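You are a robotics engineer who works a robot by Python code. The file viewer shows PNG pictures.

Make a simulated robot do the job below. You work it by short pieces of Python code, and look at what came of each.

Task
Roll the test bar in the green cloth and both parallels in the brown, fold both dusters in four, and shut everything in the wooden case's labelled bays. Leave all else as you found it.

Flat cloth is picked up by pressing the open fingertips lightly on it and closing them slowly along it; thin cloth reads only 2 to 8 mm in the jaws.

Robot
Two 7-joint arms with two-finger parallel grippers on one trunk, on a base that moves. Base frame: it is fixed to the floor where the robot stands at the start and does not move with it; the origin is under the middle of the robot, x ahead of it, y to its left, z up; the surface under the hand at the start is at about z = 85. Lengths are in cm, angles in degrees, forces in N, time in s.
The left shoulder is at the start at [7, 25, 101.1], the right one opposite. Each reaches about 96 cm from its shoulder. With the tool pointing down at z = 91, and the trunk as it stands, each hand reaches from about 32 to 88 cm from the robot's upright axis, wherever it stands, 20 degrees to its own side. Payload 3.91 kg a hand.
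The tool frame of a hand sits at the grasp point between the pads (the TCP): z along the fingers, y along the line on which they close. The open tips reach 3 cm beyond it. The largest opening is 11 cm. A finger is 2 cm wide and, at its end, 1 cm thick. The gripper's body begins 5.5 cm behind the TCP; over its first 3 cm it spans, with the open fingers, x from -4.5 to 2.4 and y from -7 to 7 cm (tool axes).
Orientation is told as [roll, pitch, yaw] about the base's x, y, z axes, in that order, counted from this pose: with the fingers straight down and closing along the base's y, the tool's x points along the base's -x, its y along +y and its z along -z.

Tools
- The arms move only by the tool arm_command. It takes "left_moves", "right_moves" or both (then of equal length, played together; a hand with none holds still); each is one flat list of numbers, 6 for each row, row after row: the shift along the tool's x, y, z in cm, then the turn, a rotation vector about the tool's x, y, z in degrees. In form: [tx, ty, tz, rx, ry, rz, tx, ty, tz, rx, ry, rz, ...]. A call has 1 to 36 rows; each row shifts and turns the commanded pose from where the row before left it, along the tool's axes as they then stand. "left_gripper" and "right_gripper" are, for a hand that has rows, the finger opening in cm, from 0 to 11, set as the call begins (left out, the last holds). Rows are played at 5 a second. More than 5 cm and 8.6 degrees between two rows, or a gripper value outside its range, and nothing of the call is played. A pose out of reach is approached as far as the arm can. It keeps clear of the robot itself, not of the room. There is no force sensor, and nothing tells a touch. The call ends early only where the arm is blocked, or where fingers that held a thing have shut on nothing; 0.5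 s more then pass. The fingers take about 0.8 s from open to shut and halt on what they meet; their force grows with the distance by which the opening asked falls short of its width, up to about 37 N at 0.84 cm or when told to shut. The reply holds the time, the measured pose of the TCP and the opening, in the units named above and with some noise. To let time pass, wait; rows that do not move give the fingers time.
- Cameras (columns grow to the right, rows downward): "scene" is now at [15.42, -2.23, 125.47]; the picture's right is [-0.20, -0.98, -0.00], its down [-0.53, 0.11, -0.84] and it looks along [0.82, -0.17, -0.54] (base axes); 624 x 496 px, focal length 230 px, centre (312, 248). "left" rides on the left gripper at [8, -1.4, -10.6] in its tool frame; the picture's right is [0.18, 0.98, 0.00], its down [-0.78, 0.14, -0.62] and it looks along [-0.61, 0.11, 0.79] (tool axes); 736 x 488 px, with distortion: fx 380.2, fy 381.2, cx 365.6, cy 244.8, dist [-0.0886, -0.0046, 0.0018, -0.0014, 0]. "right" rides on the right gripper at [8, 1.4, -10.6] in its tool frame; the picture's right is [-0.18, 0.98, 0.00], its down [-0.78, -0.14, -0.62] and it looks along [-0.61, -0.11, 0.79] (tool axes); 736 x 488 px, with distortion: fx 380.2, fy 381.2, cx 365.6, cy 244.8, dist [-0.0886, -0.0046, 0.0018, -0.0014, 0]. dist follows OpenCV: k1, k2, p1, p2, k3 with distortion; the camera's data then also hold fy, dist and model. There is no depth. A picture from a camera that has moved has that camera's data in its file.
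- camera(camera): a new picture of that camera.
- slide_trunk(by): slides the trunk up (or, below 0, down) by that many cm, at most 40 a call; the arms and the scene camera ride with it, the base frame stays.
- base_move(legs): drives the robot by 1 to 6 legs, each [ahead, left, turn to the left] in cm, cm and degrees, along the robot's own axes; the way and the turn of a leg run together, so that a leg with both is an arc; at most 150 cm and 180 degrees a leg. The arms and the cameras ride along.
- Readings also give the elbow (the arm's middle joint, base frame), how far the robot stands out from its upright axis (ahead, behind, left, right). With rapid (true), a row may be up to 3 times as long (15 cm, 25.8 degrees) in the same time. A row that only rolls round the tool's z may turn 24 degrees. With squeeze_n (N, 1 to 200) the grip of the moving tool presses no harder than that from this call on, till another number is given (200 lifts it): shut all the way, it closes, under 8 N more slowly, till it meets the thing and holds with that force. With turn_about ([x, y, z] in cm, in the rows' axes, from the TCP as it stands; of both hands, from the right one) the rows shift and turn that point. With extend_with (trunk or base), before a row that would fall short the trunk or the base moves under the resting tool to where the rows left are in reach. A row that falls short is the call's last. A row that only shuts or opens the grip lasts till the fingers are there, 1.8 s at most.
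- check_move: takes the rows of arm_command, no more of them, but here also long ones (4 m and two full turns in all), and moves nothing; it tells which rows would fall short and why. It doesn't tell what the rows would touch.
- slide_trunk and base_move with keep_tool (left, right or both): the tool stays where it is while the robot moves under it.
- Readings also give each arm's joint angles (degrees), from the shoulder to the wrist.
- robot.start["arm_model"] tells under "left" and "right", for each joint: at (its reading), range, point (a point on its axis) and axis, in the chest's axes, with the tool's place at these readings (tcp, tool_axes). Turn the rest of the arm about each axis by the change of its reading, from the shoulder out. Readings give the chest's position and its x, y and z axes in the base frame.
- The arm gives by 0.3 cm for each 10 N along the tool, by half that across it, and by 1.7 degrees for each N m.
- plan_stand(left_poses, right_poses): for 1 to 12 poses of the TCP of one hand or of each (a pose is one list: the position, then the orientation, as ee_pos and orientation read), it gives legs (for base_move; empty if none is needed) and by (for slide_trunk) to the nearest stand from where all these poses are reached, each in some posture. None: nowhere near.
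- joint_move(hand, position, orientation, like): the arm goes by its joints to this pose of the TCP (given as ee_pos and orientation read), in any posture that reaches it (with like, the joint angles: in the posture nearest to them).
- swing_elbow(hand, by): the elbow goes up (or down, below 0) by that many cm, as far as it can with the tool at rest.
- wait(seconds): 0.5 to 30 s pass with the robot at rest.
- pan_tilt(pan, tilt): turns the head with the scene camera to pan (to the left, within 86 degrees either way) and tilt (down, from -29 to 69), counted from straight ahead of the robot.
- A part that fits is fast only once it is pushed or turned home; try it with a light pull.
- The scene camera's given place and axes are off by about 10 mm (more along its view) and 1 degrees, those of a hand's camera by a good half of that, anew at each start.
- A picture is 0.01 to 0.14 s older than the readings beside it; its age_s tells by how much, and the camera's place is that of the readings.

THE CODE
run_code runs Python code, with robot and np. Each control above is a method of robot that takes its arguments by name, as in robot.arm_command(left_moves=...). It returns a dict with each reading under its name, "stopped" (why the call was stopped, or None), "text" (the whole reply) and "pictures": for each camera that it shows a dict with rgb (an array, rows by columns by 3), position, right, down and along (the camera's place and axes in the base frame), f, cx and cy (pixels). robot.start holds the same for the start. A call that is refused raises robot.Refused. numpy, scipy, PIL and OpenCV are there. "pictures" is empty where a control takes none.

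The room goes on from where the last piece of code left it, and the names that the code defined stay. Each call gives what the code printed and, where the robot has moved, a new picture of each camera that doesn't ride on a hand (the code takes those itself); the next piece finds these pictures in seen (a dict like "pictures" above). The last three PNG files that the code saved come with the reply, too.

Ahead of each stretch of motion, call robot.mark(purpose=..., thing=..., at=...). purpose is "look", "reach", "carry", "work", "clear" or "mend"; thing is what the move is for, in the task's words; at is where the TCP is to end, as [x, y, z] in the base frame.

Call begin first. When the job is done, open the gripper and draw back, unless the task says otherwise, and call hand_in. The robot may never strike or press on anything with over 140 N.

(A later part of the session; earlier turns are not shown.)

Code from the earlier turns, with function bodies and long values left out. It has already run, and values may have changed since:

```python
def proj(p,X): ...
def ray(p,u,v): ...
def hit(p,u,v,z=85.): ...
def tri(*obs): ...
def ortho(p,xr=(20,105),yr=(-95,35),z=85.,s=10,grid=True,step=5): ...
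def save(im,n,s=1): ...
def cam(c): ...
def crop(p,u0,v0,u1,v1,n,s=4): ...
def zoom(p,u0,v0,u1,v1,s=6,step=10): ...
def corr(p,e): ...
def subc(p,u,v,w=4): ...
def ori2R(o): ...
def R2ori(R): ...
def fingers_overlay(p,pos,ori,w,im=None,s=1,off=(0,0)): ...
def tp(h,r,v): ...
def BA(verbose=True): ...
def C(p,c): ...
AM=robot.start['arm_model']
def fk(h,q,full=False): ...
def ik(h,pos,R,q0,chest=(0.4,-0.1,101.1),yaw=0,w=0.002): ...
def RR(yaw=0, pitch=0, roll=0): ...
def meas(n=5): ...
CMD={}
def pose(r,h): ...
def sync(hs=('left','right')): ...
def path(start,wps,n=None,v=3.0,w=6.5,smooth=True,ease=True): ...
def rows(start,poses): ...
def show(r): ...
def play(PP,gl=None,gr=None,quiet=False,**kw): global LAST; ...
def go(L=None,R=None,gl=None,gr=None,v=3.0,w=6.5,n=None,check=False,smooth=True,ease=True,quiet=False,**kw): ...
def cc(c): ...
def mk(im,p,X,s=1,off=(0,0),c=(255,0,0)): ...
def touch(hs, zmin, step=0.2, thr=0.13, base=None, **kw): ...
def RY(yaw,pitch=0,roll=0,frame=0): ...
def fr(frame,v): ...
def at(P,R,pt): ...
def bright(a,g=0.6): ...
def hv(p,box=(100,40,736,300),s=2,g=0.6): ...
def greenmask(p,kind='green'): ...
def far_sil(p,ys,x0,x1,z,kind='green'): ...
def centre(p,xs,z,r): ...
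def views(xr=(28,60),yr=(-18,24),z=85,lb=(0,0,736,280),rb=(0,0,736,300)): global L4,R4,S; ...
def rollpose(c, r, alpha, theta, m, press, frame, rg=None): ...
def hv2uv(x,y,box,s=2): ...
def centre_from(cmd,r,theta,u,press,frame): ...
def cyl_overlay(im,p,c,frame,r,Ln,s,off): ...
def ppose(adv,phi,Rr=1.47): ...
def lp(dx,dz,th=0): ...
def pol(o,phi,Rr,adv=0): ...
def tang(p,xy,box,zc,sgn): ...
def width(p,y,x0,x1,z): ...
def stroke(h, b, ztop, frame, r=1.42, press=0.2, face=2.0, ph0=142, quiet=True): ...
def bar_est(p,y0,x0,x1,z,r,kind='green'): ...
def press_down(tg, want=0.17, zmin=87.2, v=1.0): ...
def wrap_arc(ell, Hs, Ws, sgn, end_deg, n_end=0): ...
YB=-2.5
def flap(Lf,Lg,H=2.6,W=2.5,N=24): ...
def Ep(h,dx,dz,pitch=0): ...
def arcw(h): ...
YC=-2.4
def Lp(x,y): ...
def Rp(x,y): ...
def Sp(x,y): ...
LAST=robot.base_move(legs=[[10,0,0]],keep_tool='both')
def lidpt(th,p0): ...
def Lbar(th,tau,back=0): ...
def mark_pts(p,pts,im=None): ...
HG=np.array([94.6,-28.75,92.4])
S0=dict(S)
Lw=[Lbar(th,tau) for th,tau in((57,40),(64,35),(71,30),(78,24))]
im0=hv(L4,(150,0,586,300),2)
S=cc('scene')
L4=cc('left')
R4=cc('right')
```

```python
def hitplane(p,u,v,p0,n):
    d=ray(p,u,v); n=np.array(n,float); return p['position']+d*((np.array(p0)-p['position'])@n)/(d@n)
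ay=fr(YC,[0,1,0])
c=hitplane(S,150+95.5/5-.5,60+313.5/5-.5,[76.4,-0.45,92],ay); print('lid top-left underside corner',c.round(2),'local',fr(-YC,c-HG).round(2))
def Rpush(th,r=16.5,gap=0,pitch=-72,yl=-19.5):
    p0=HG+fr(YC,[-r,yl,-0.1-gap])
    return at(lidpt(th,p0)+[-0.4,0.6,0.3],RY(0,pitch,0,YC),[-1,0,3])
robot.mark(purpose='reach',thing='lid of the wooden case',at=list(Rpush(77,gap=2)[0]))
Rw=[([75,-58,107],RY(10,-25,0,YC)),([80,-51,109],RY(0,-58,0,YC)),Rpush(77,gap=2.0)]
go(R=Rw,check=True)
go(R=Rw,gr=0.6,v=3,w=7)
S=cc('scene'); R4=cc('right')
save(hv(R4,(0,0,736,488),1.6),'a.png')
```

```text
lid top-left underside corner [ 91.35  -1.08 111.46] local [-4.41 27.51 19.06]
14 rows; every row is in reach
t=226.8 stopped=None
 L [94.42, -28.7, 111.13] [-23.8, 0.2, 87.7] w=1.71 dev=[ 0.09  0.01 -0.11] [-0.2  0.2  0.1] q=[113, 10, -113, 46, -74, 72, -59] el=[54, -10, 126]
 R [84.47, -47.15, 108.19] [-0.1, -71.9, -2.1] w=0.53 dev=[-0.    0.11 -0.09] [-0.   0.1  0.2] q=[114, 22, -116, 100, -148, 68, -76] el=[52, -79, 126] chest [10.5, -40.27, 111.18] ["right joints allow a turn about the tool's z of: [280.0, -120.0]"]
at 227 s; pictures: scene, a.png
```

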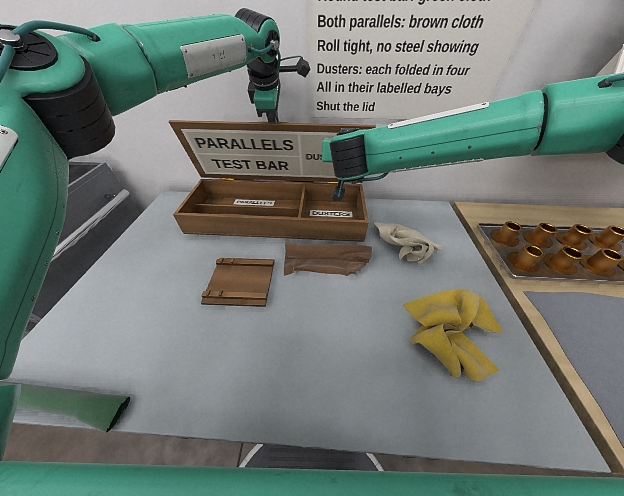

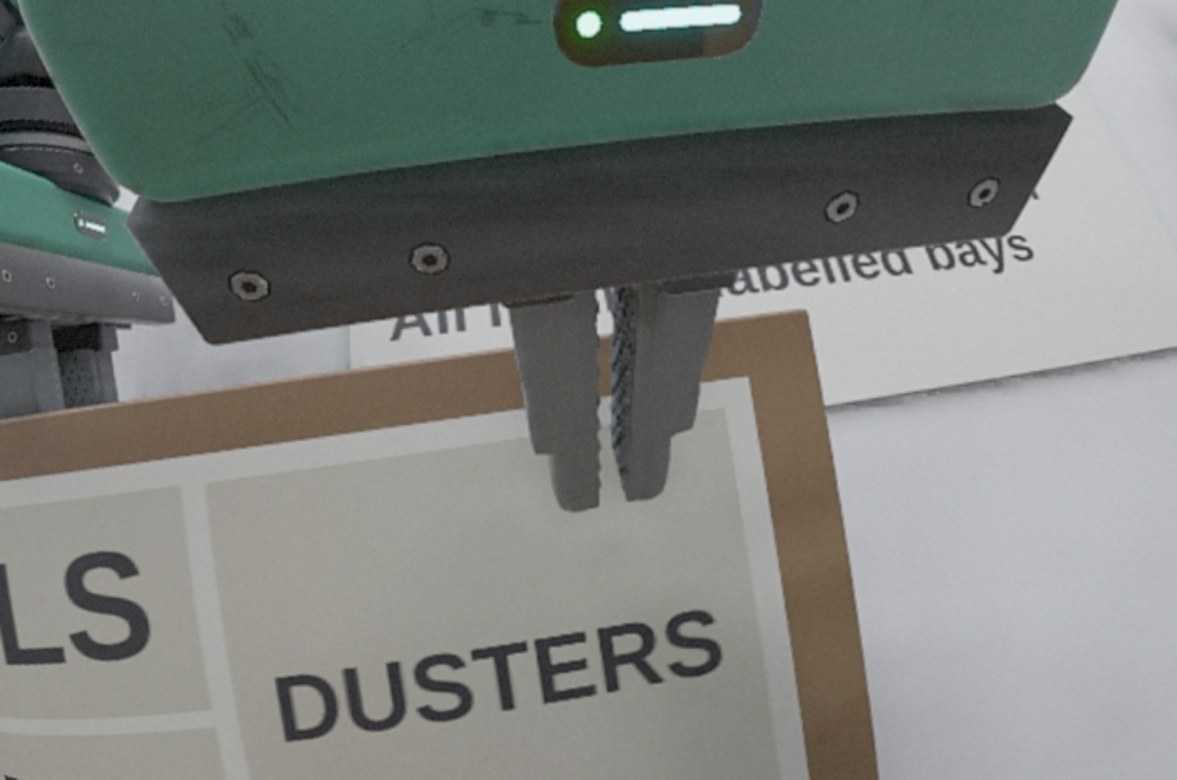

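```python
robot.mark(purpose='work',thing='lid of the wooden case',at=list(Rpush(77.8)[0]))
go(R=[Rpush(77.8)],v=0.8,quiet=True)
robot.mark(purpose='clear',thing='lid of the wooden case',at=[88,-28,119])
pl=CMD['left'][0].copy(); u=fr(YC,[-np.sin(np.radians(18)),0,np.cos(np.radians(18))])
go(L=[(pl+3*u,None),(pl+6*u,None),([86,-28,118],RY(90,-20,0,YC))],v=2.0,quiet=True)
robot.mark(purpose='work',thing='lid of the wooden case',at=list(Rpush(89)[0]))
go(R=[Rpush(83),Rpush(89)],v=0.7)
S=cc('scene'); R4=cc('right'); L4=cc('left')
save(hv(R4,(0,0,736,488),1.4),'a.png'); save(hv(L4,(0,0,736,400),1.6),'b.png'); save(zoom(S,150,60,400,260,5),'c.png')
```

```text
t=231.6 stopped=None
 L [86.06, -27.98, 117.97] [-19.9, -0.2, 87.7] w=1.71 dev=[ 0.06  0.02 -0.03] [0.2 0.1 0.1] q=[123, 17, -112, 62, -70, 80, -51] el=[50, -5, 132]
 R [89.88, -47.43, 109.12] [0.1, -71.9, -2.3] w=0.56 dev=[ 0.04  0.05 -0.05] [0.  0.1 0.2] q=[112, 20, -116, 89, -146, 61, -81] el=[53, -77, 125] chest [10.46, -40.28, 111.21] ["right joints allow a turn about the tool's z of: [280.0, -110.0]"]
at 232 s; pictures: scene, a.png, b.png, c.png
```

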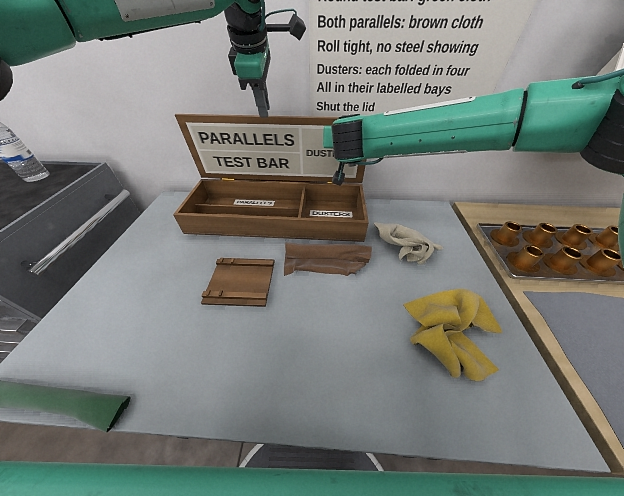

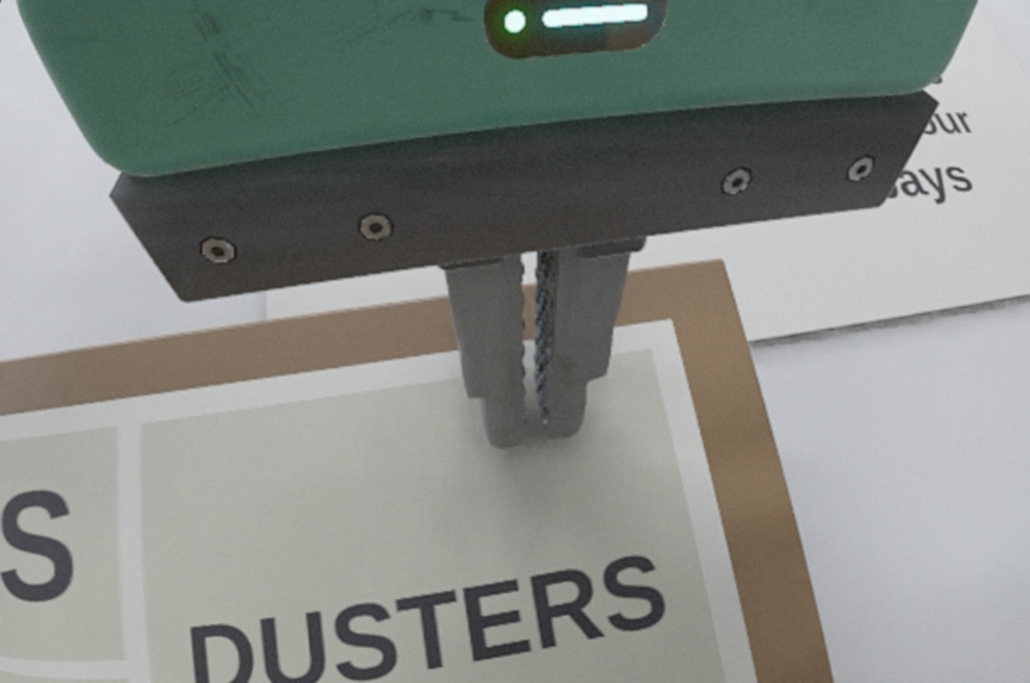

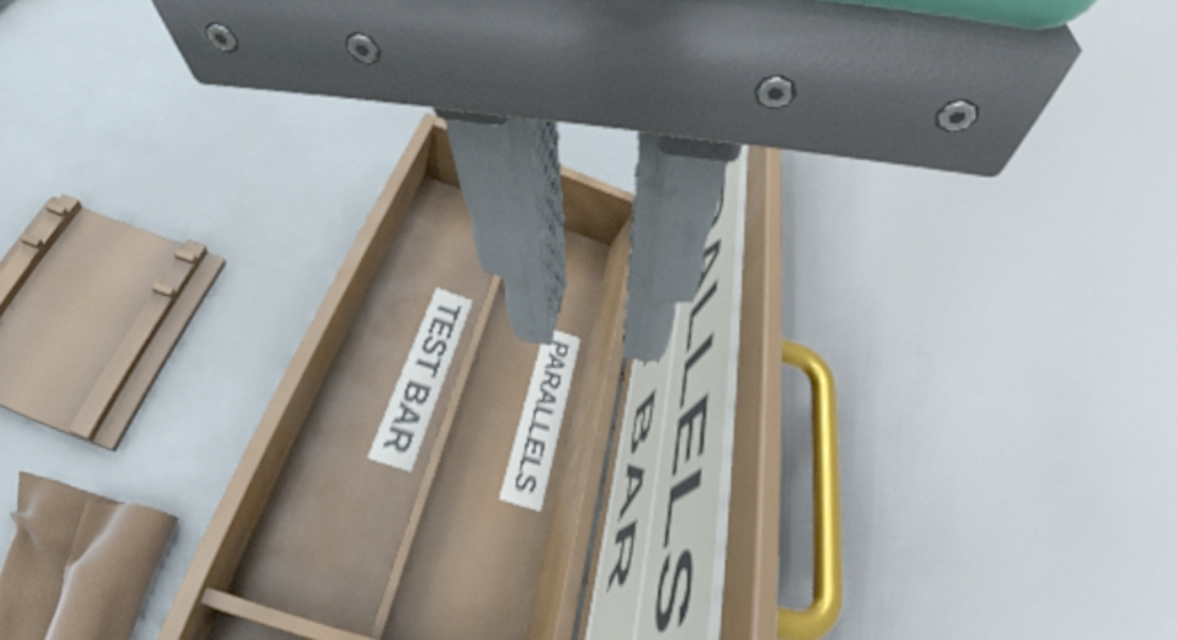

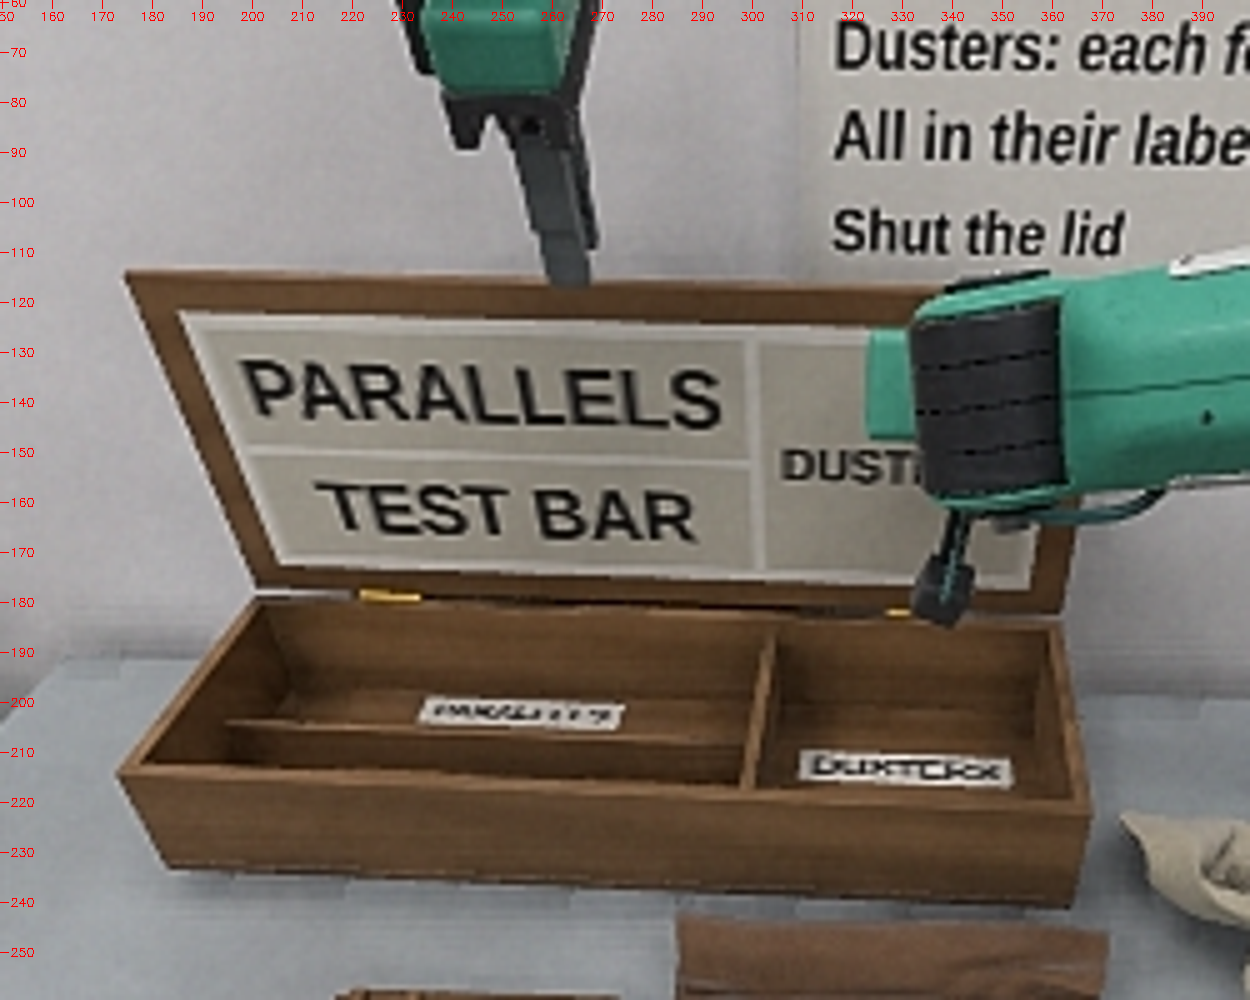

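```python
def lidang(S):
    # top-left corner of the lid in the scene picture, by the wood's colour
    a=S['rgb'][95:135,160:200].astype(int); m=(a[...,0]-a[...,2])>18
    ys,xs=np.nonzero(m); k=np.argmin(xs+ys*0.8); u,v=160+xs[k]-0.3,95+ys[k]+0.2
    c=fr(-YC,hitplane(S,u,v,[76.4,-0.45,92],ay)-HG); return round(float(np.degrees(np.arctan2(c[2],-c[0]))),1),(u,v)
print(lidang(S)); La=L4
go(R=[Rpush(91.7)],v=0.3,n=3)
S=cc('scene'); R4=cc('right'); L4=cc('left'); print(lidang(S))
save(np.hstack([hv(La,(100,0,400,260),2.5),hv(L4,(100,0,400,260),2.5)]),'b.png'); save(hv(R4,(150,60,586,300),2),'a.png')
```

```text
(88.8, (np.float64(174.7), np.float64(114.2)))
t=232.4 stopped=None
 L [86.07, -27.97, 117.97] [-19.9, -0.1, 87.7] w=1.71 dev=[ 0.07  0.03 -0.03] [0.1 0.1 0.1] q=[123, 17, -112, 62, -70, 80, -51] el=[50, -5, 132]
 R [90.63, -47.45, 109.12] [0.1, -71.9, -2.3] w=0.56 dev=[ 0.02  0.07 -0.05] [0.  0.1 0.2] q=[112, 19, -116, 88, -146, 60, -82] el=[53, -77, 125] chest [10.47, -40.27, 111.21] ["right joints allow a turn about the tool's z of: [280.0, -110.0]"]
(90.6, (np.float64(175.7), np.float64(113.2)))
at 232 s; pictures: scene, b.png, a.png
```

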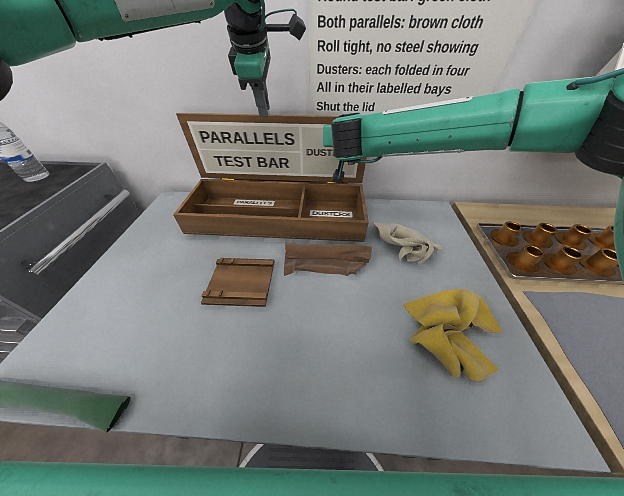

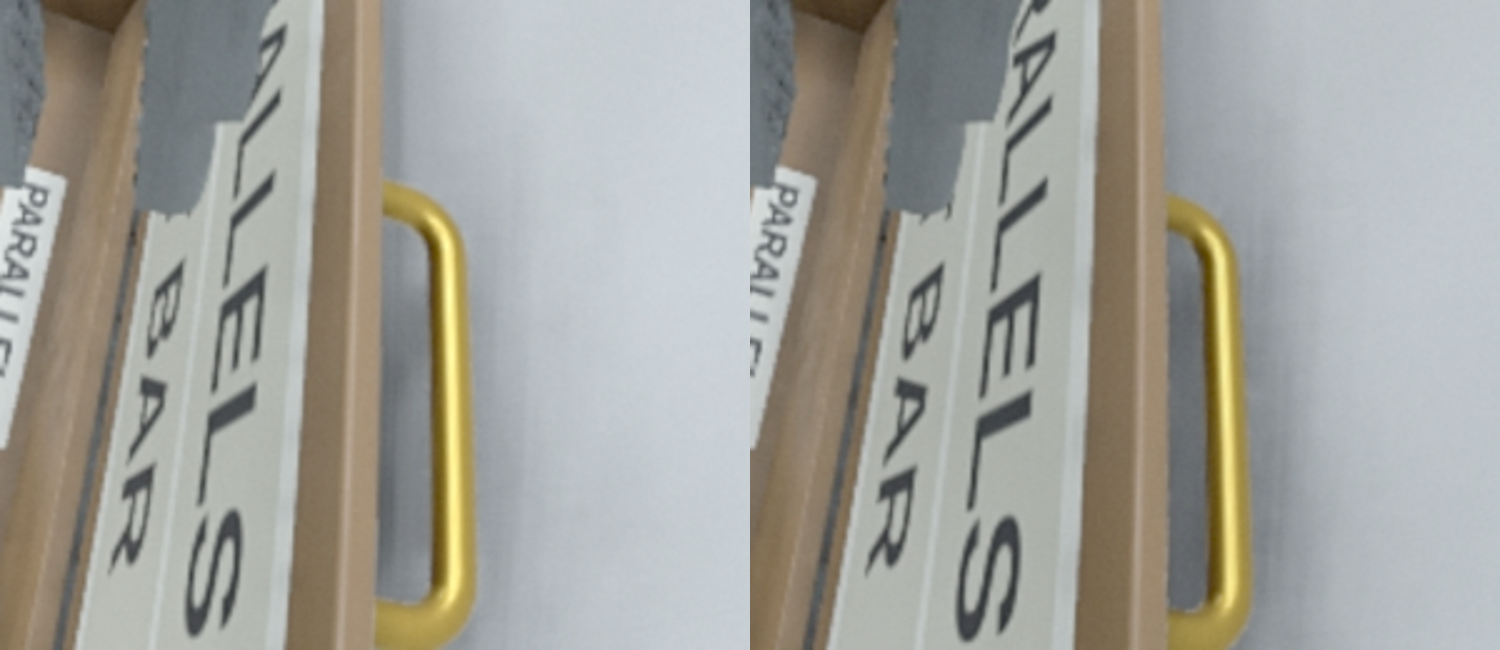

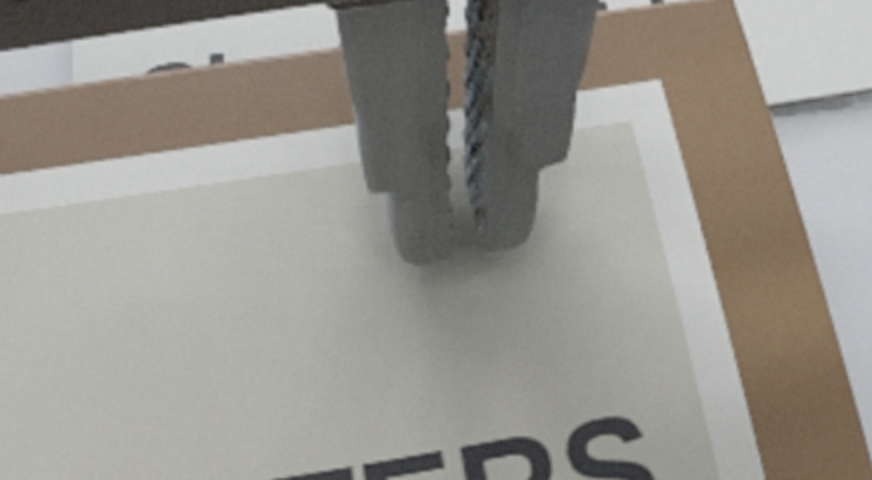

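```python
La=L4
for th in(93.5,95.2):
    r=go(R=[Rpush(th)],n=1,quiet=True)
    dv=np.array(r['right_ee_pos'])-CMD['right'][0]; S=cc('scene'); print(th,dv.round(2),lidang(S))
    if dv[0]<-0.08: break
R4=cc('right'); L4=cc('left')
save(np.hstack([hv(La,(100,0,400,260),2.5),hv(L4,(100,0,400,260),2.5)]),'b.png'); save(hv(R4,(150,60,586,300),2),'a.png')
```

```text
93.5 [-0.13  0.04 -0.  ] (91.9, (np.float64(176.7), np.float64(113.2)))
at 233 s; pictures: scene, b.png, a.png
```

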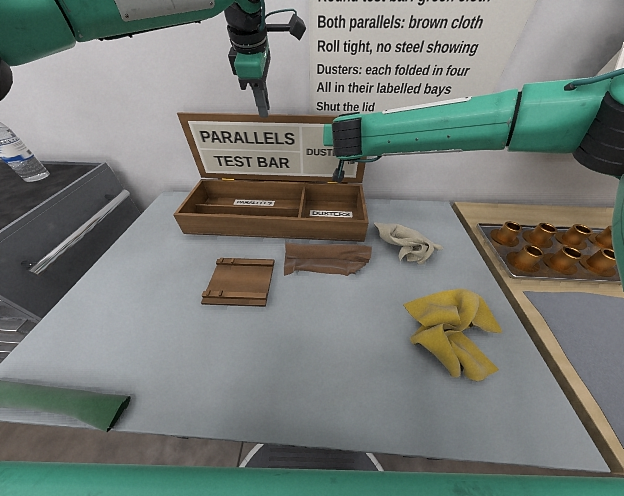

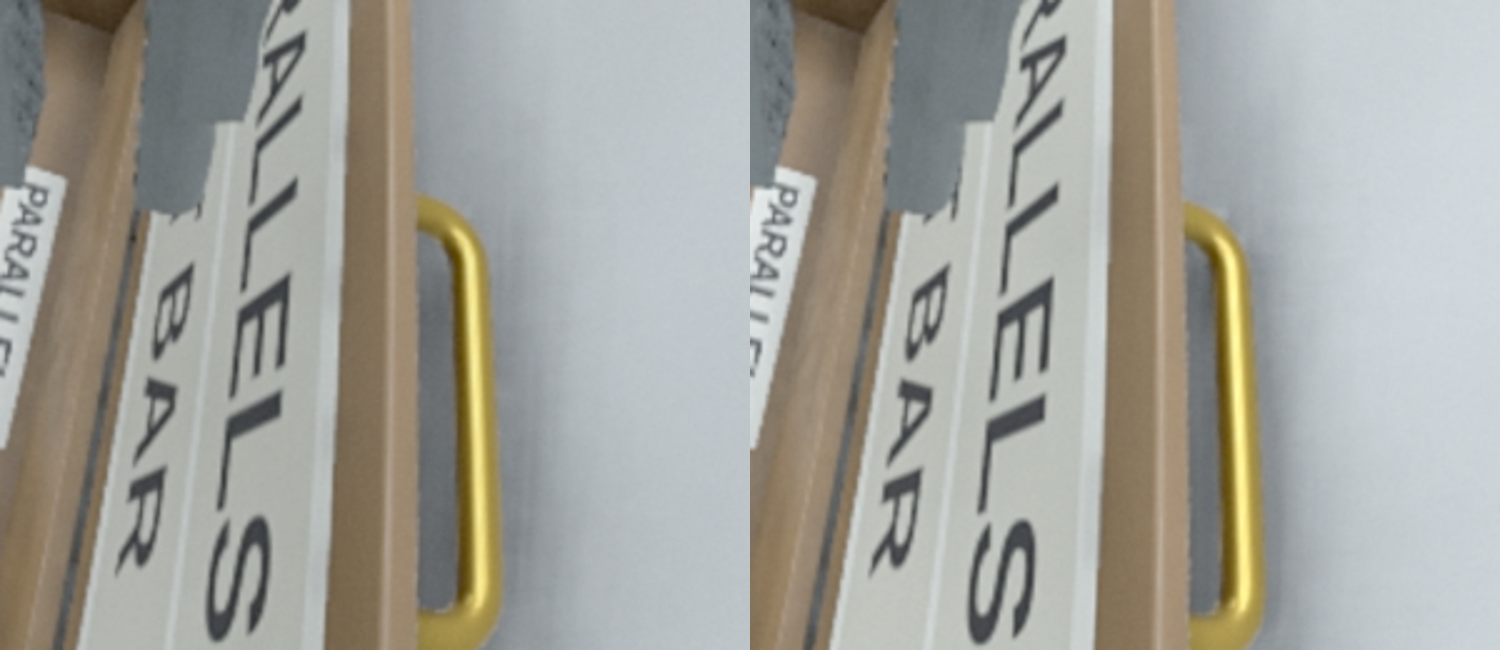

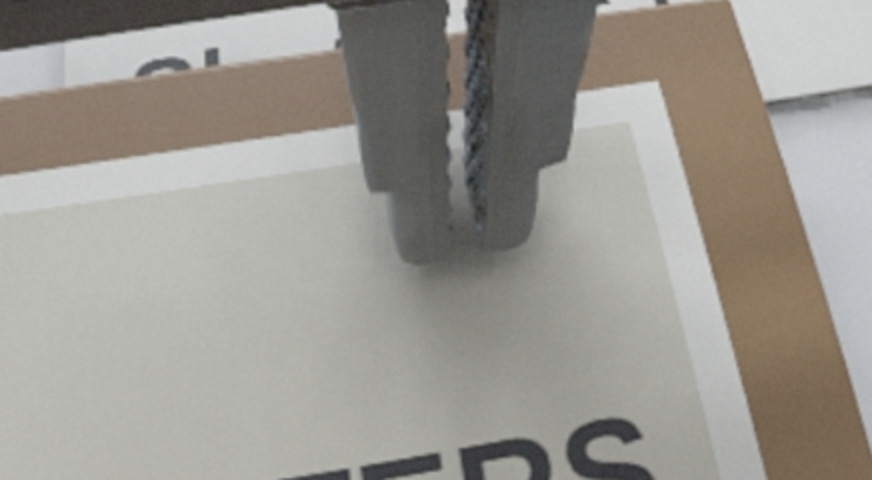

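```python
La=cc('left')
robot.mark(purpose='clear',thing='lid of the wooden case',at=list(Rpush(93.5,gap=2.2)[0]))
go(R=[Rpush(93.5,gap=2.2)],v=0.8)
S=cc('scene'); print(lidang(S)); L4=cc('left')
save(np.hstack([hv(La,(100,0,400,260),2.5),hv(L4,(100,0,400,260),2.5)]),'b.png')
# bays, from the left camera and the scene camera
def Lq(x,y): return (L4,)+hv2uv(x,y,(0,0,736,400),1.6)
def Sq(x,y): return (S,150+(x+0.5)/5-0.5,60+(y+0.5)/5-0.5)
def loc(p): return fr(-YC,np.array(p)-[75.05,-28,0]).round(2)
for nm,a,b in(('front-left top',(428,113),(118,773)),('par label near-left',(None),(None)),('divider/front',(205,597),(747,789)),('back-left floor',(609,245),(291,686))):
    if a: X,e=tri(Lq(*a),Sq(*b)); print(nm,X,loc(X),e)
X,e=tri(Lq(541,510),Sq(626,705)); print('label PAR far right',X,loc(X),e)
X,e=tri(Lq(499,499),Sq(621,729)); print('label PAR near right',X,loc(X),e)
X,e=tri(Lq(577,337),Sq(428,698)); print('label PAR far left',X,loc(X),e)
for z in(87.5,88,88.5,89,89.5): print(z,'long divider L',loc(hit(*Lq(440,455),z)),'S',loc(hit(*Sq(450,732),z)))
save(zoom(S,160,165,380,245,6),'a.png')
```

```text
t=234.1 stopped=None
 L [86.05, -27.96, 117.98] [-19.9, -0.1, 87.7] w=1.71 dev=[ 0.05  0.04 -0.02] [0.1 0.1 0.1] q=[123, 17, -112, 62, -70, 80, -51] el=[50, -5, 132]
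 R [89.0, -47.4, 109.29] [0.2, -72.0, -2.4] w=0.53 dev=[0.06 0.05 0.  ] [ 0.1 -0.   0.2] q=[113, 20, -115, 91, -146, 62, -80] el=[52, -78, 125] chest [10.46, -40.3, 111.24] ["right joints allow a turn about the tool's z of: [280.0, -110.0]"]
(92.5, (np.float64(176.7), np.float64(112.2)))
front-left top [ 7.689e+01 -3.000e-02  9.176e+01] [ 0.67 28.02 91.76] [0.03 0.03]
divider/front [ 76.21 -35.95  91.7 ] [ 1.49 -7.89 91.7 ] [0.08 0.08]
back-left floor [95.53 -1.71 85.26] [19.36 27.12 85.26] [0.11 0.11]
label PAR far right [ 93.64 -26.11  85.33] [18.49  2.67 85.33] [0.07 0.07]
label PAR near right [ 90.56 -26.14  85.47] [15.42  2.51 85.47] [0.12 0.12]
label PAR far left [ 94.   -12.07  85.44] [18.27 16.71 85.44] [0.07 0.07]
87.5 long divider L [10.58  3.75 87.5 ] S [11.56 12.83 87.5 ]
88 long divider L [10.55  3.61 88.  ] S [10.88 12.53 88.  ]
88.5 long divider L [10.53  3.47 88.5 ] S [10.19 12.22 88.5 ]
89 long divider L [10.51  3.33 89.  ] S [ 9.51 11.91 89.  ]
89.5 long divider L [10.48  3.19 89.5 ] S [ 8.83 11.61 89.5 ]
at 234 s; pictures: scene, b.png, a.png
```

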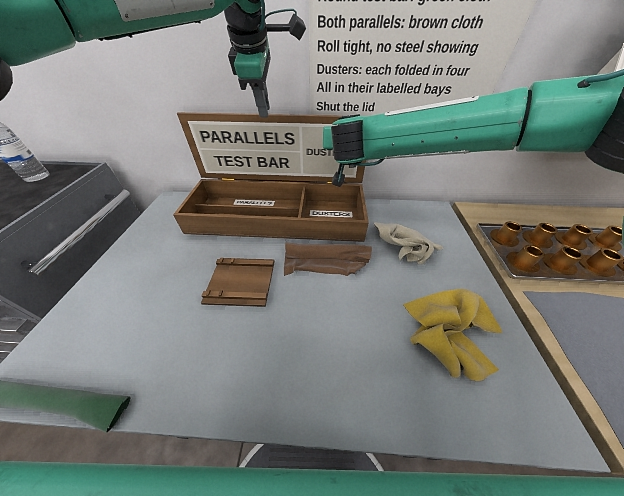

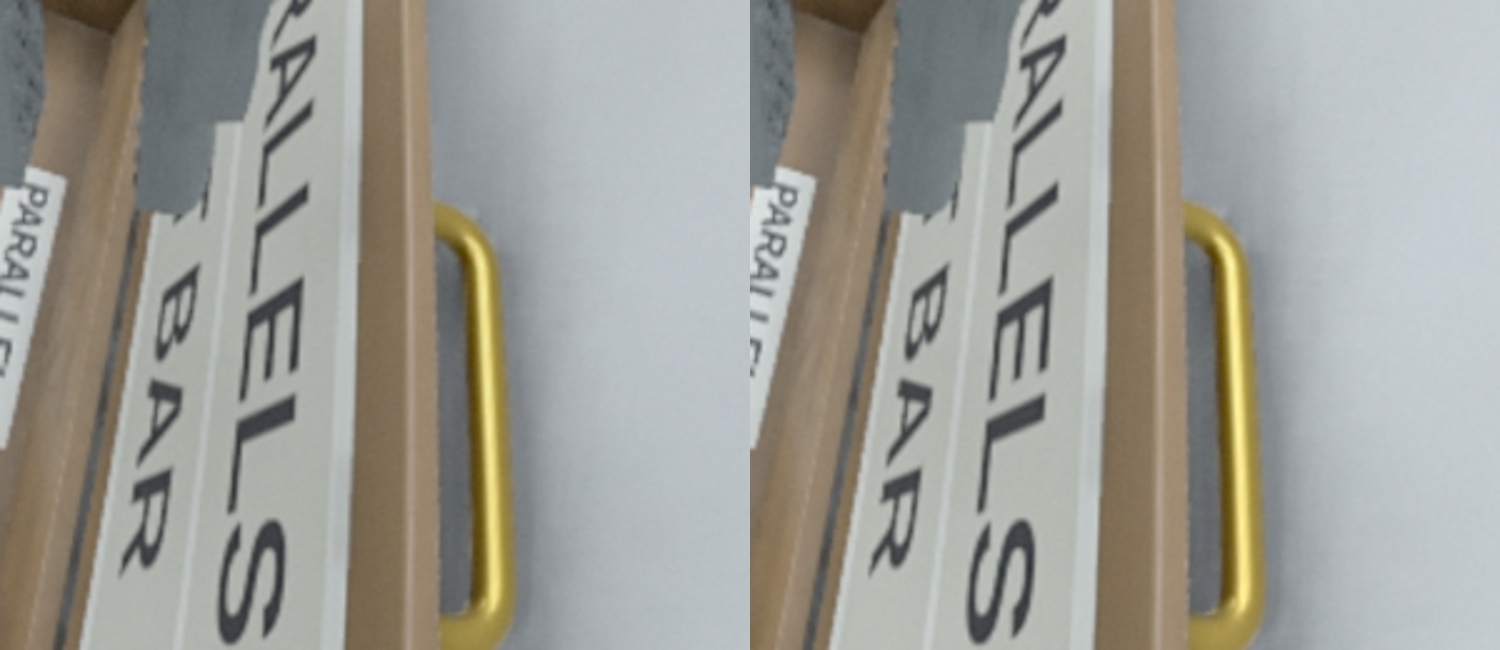

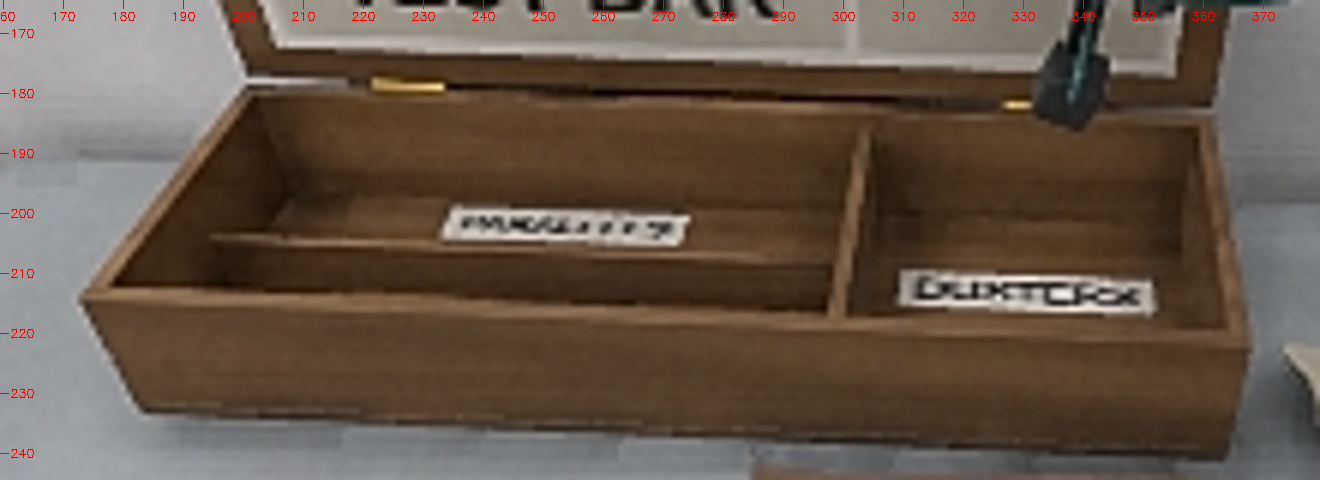

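```python
def casept(lx,ly,z): return np.array([75.05,-28,0])+fr(YC,[lx,ly,z])
ch=LAST['chest position']
RRh=RR(0,0,90); RLh=RR(180,0,-90)
print(ik('right',[61,-42,101],RRh,LAST['right_joint angles'],ch)[:2]); print(ik('left',[63,-38,101],RLh,LAST['left_joint angles'],ch)[:2]); print(AM['left']['range'])
RP=RY(-90,0,0,YB)
Rw=[([82,-47.5,108],RY(-8,-55,0,YC)),([73,-46,103],RY(-50,-20,0,YC)),([67.9,-44.4,97],RP)]
Lw=[([79,-25,115],RY(105,-12,-10,YC)),([69,-21,108],RR(145,0,-45)),([63,-21,101],RLh)]
go(L=Lw,R=Rw,check=True,v=3.2,w=7)
```

```text
(array([  98.63925395,   44.81888058, -117.58666682,  114.12424525,
       -139.5299023 ,  -30.5229403 ,  -47.70274621]), np.float64(0.0011647678638280047))
(array([ 77.83792345,  47.66574568, -90.82858807, 110.61432212,
         1.06809982,  27.04511255, -13.52860504]), np.float64(0.0013085145134394487))
[[-66.0, 170.0], [-23.0, 147.0], [-147.0, 147.0], [2.0, 144.0], [-164.0, 164.0], [-115.0, 115.0], [-172.0, 172.0]]
24 rows; every row is in reach
at 234 s; pictures: scene
```

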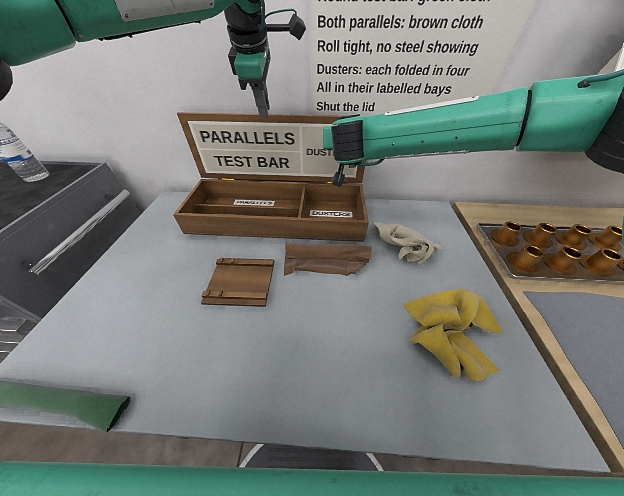

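```python
robot.mark(purpose='reach',thing='parallels in the brown cloth',at=[67.9,-44.4,97])
go(L=Lw,R=Rw,gl=5.5,gr=5.8,v=3.2,w=7)
S=cc('scene'); R4=cc('right'); L4=cc('left')
save(hv(R4,(0,0,736,300),1.8),'a.png')
save(np.hstack([ortho(R4,(58,78),(-54,-28),z=87.9,s=28,step=2),ortho(R4,(58,78),(-54,-28),z=85.3,s=28,step=2)]),'b.png')
save(ortho(S,(56,78),(-60,-28),z=85,s=30,step=2),'c.png')
```

```text
t=240.1 stopped=None
 L [63.03, -21.02, 100.98] [89.9, -0.2, -180.0] w=5.52 dev=[ 0.03 -0.02 -0.02] [ 0.1  0.2 -0. ] q=[86, 67, -100, 108, 5, 49, -17] el=[35, 21, 110]
 R [67.95, -44.35, 96.95] [0.0, -0.1, -92.6] w=5.85 dev=[ 0.05  0.05 -0.05] [-0.1  0.  -0.1] q=[103, 22, -100, 95, -78, 84, -16] el=[54, -79, 120] chest [10.37, -40.17, 111.2] ["left joints allow a turn about the tool's z of: [210.0, -210.0]", "right joints allow a turn about the tool's z of: [210.0, -150.0]"]
at 240 s; pictures: scene, a.png, b.png, c.png
```

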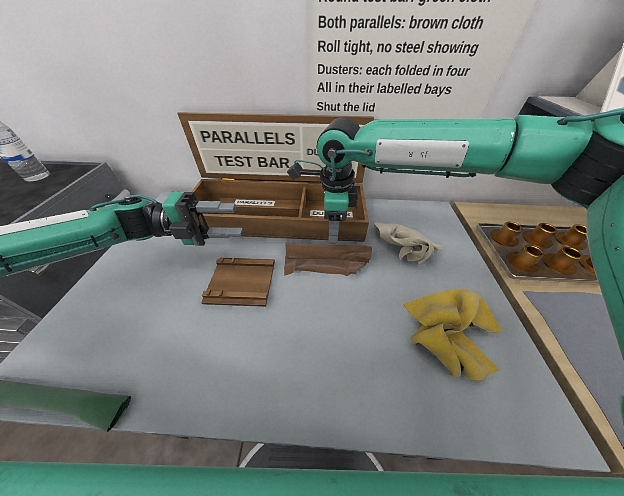

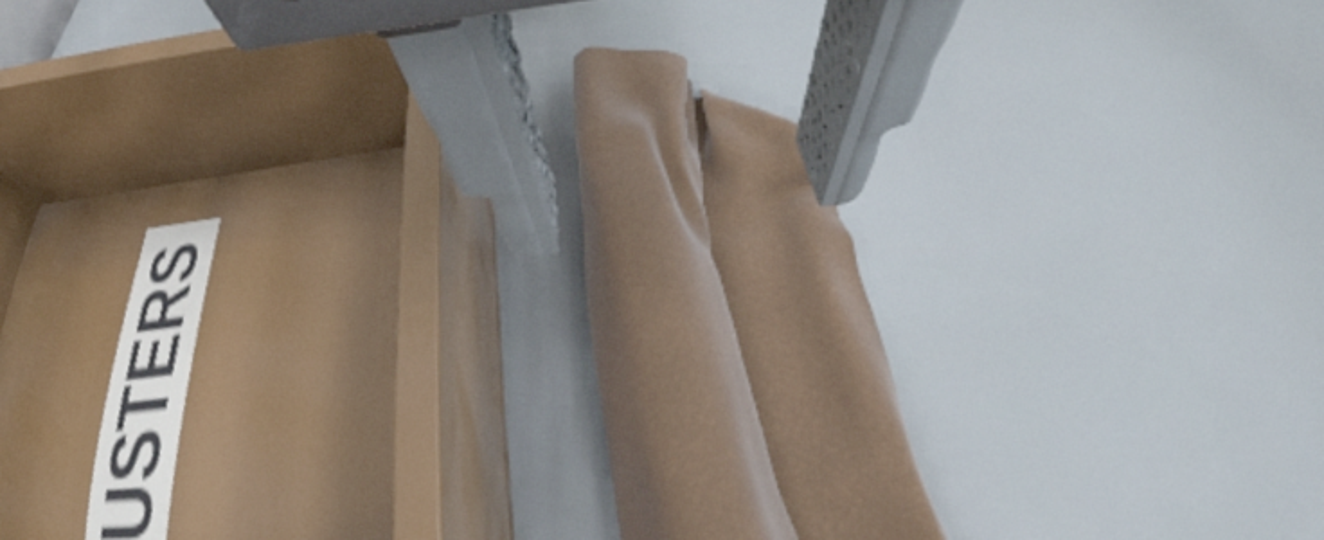

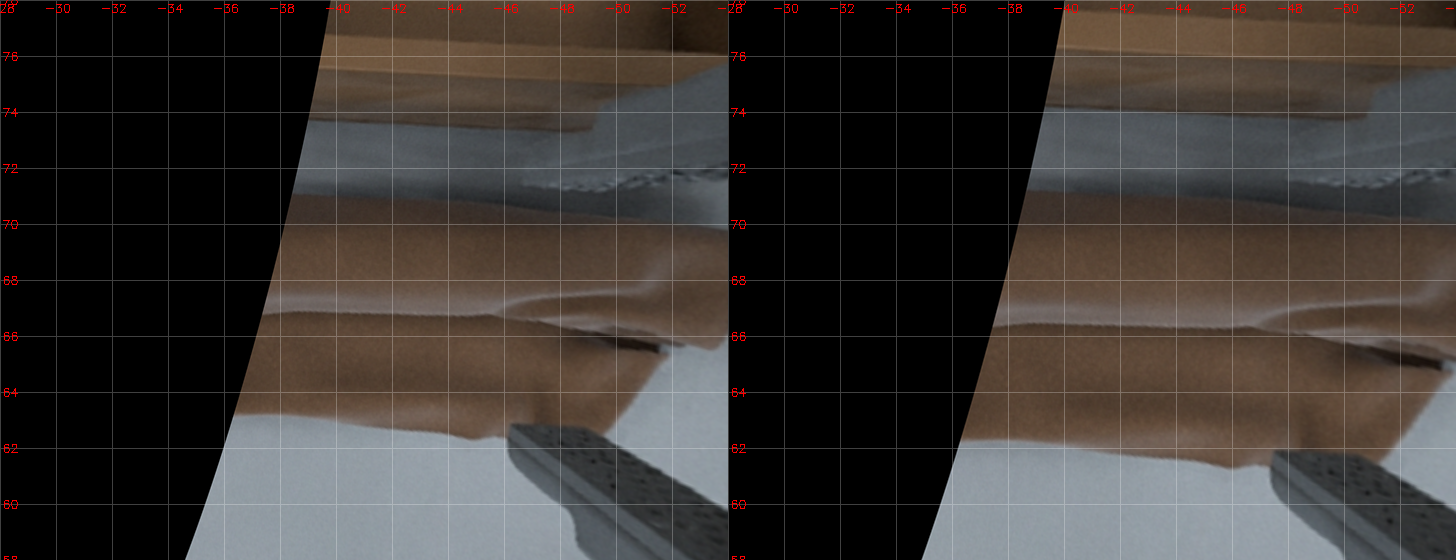

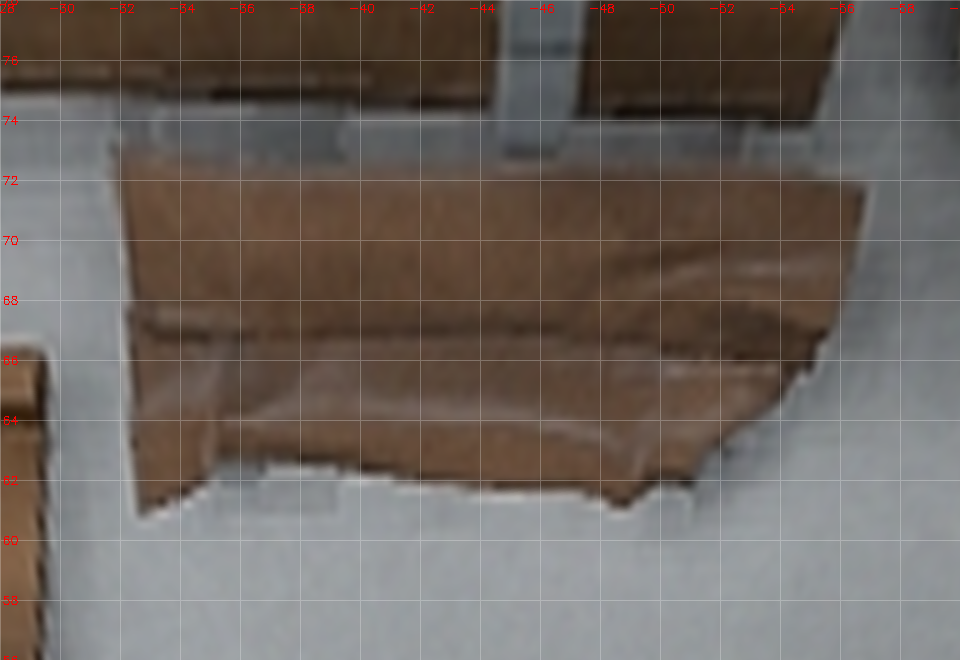

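```python
robot.mark(purpose='reach',thing='parallels in the brown cloth',at=[68.3,-44.45,88.55])
go(R=[([68.3,-44.45,92.5],RP),([68.3,-44.45,88.55],RP)],gr=4.1,v=1.8)
R4=cc('right'); im0=hv(R4,(100,0,636,260),2)
go(R=[],gr=0,n=1,squeeze_n=200)
R4=cc('right'); save(np.vstack([im0,hv(R4,(100,0,636,260),2)]),'a.png')
```

```text
t=242.0 stopped=None
 L [63.04, -21.02, 100.98] [89.9, -0.2, -180.0] w=5.52 dev=[ 0.04 -0.02 -0.02] [ 0.1  0.2 -0. ] q=[86, 67, -100, 108, 5, 49, -17] el=[35, 21, 110]
 R [68.39, -44.43, 88.56] [-0.2, -0.1, -92.6] w=4.03 dev=[0.09 0.02 0.01] [-0.1  0.2 -0.1] q=[97, 22, -104, 94, -84, 78, -16] el=[55, -78, 115] chest [10.35, -40.16, 111.17] ["right joints allow a turn about the tool's z of: [190.0, -150.0]"]
t=243.4 stopped=None
 L [63.05, -21.02, 100.97] [89.9, -0.2, -180.0] w=5.52 dev=[ 0.05 -0.02 -0.03] [ 0.1  0.2 -0. ] q=[86, 67, -100, 108, 5, 49, -17] el=[35, 21, 110]
 R [68.31, -44.41, 88.54] [-0.1, -0.2, -92.5] w=2.27 dev=[ 0.01  0.04 -0.01] [-0.2  0.1 -0. ] q=[97, 22, -104, 95, -84, 78, -16] el=[55, -78, 115] chest [10.36, -40.16, 111.16] ["right joints allow a turn about the tool's z of: [190.0, -150.0]"]
at 243 s; pictures: scene, a.png
```

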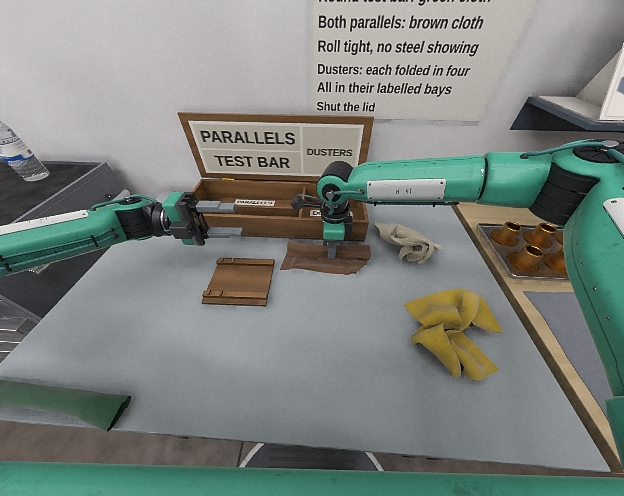

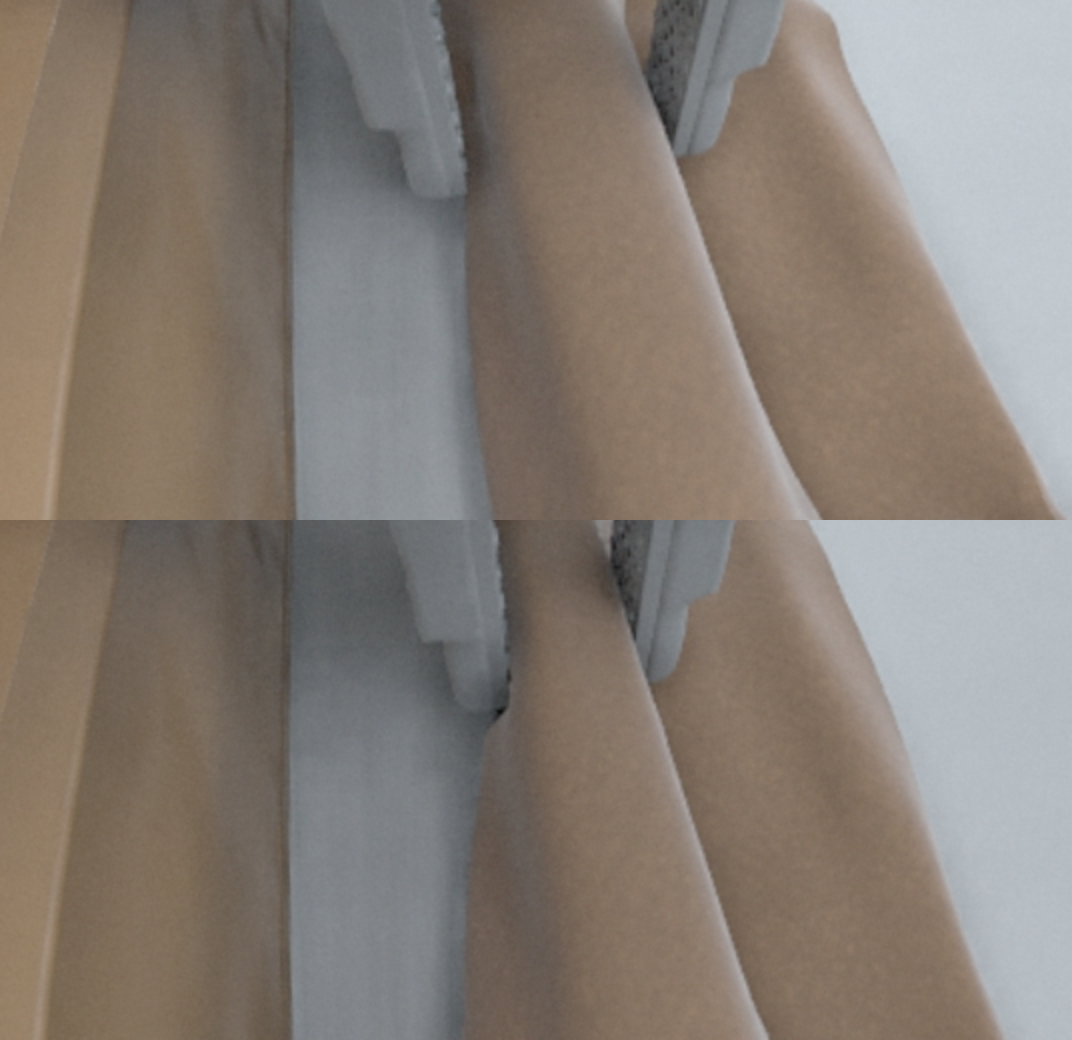

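```python
def RW(yaw,roll): return RY(0,0,roll,yaw)
Rw=[([67.8,-44.4,91.5],RP),([66,-44,97],RW(-85,5)),([64.3,-43.3,100.3],RW(-62,25)),([63.4,-42.6,101],RW(-32,55)),([63.2,-42.2,101],RW(-10,78)),([63.2,-42,101],RW(0,90))]
Lw=[([61.0,-31.5,100.7],RLh)]
go(R=Rw,L=Lw,check=True,v=2.2,w=6.5)
robot.mark(purpose='work',thing='parallels in the brown cloth',at=[63.2,-42,101])
go(R=Rw,L=Lw,v=2.2,w=6.5)
S=cc('scene'); R4=cc('right'); L4=cc('left')
save(hv(R4,(0,0,736,340),1.8),'a.png'); save(hv(L4,(0,0,736,340),1.8),'b.png'); save(zoom(S,230,170,430,330,6),'c.png')
```

```text
27 rows; every row is in reach
t=249.9 stopped=None
 L [61.14, -31.46, 100.76] [89.9, -0.1, -180.0] w=5.52 dev=[0.14 0.04 0.06] [ 0.1  0.1 -0. ] q=[84, 58, -98, 115, 8, 33, -20] el=[40, 17, 108]
 R [63.19, -41.88, 100.92] [90.1, 0.4, -0.1] w=2.27 dev=[-0.01  0.12 -0.08] [ 0.1  0.4 -0.1] q=[54, 42, -60, 111, -43, 33, -156] el=[42, -91, 94] chest [10.39, -40.24, 110.95] ["left joints allow a turn about the tool's z of: [210.0, -230.0]", "right joints allow a turn about the tool's z of: [360.0, -30.0]"]
at 251 s; pictures: scene, a.png, b.png, c.png
```

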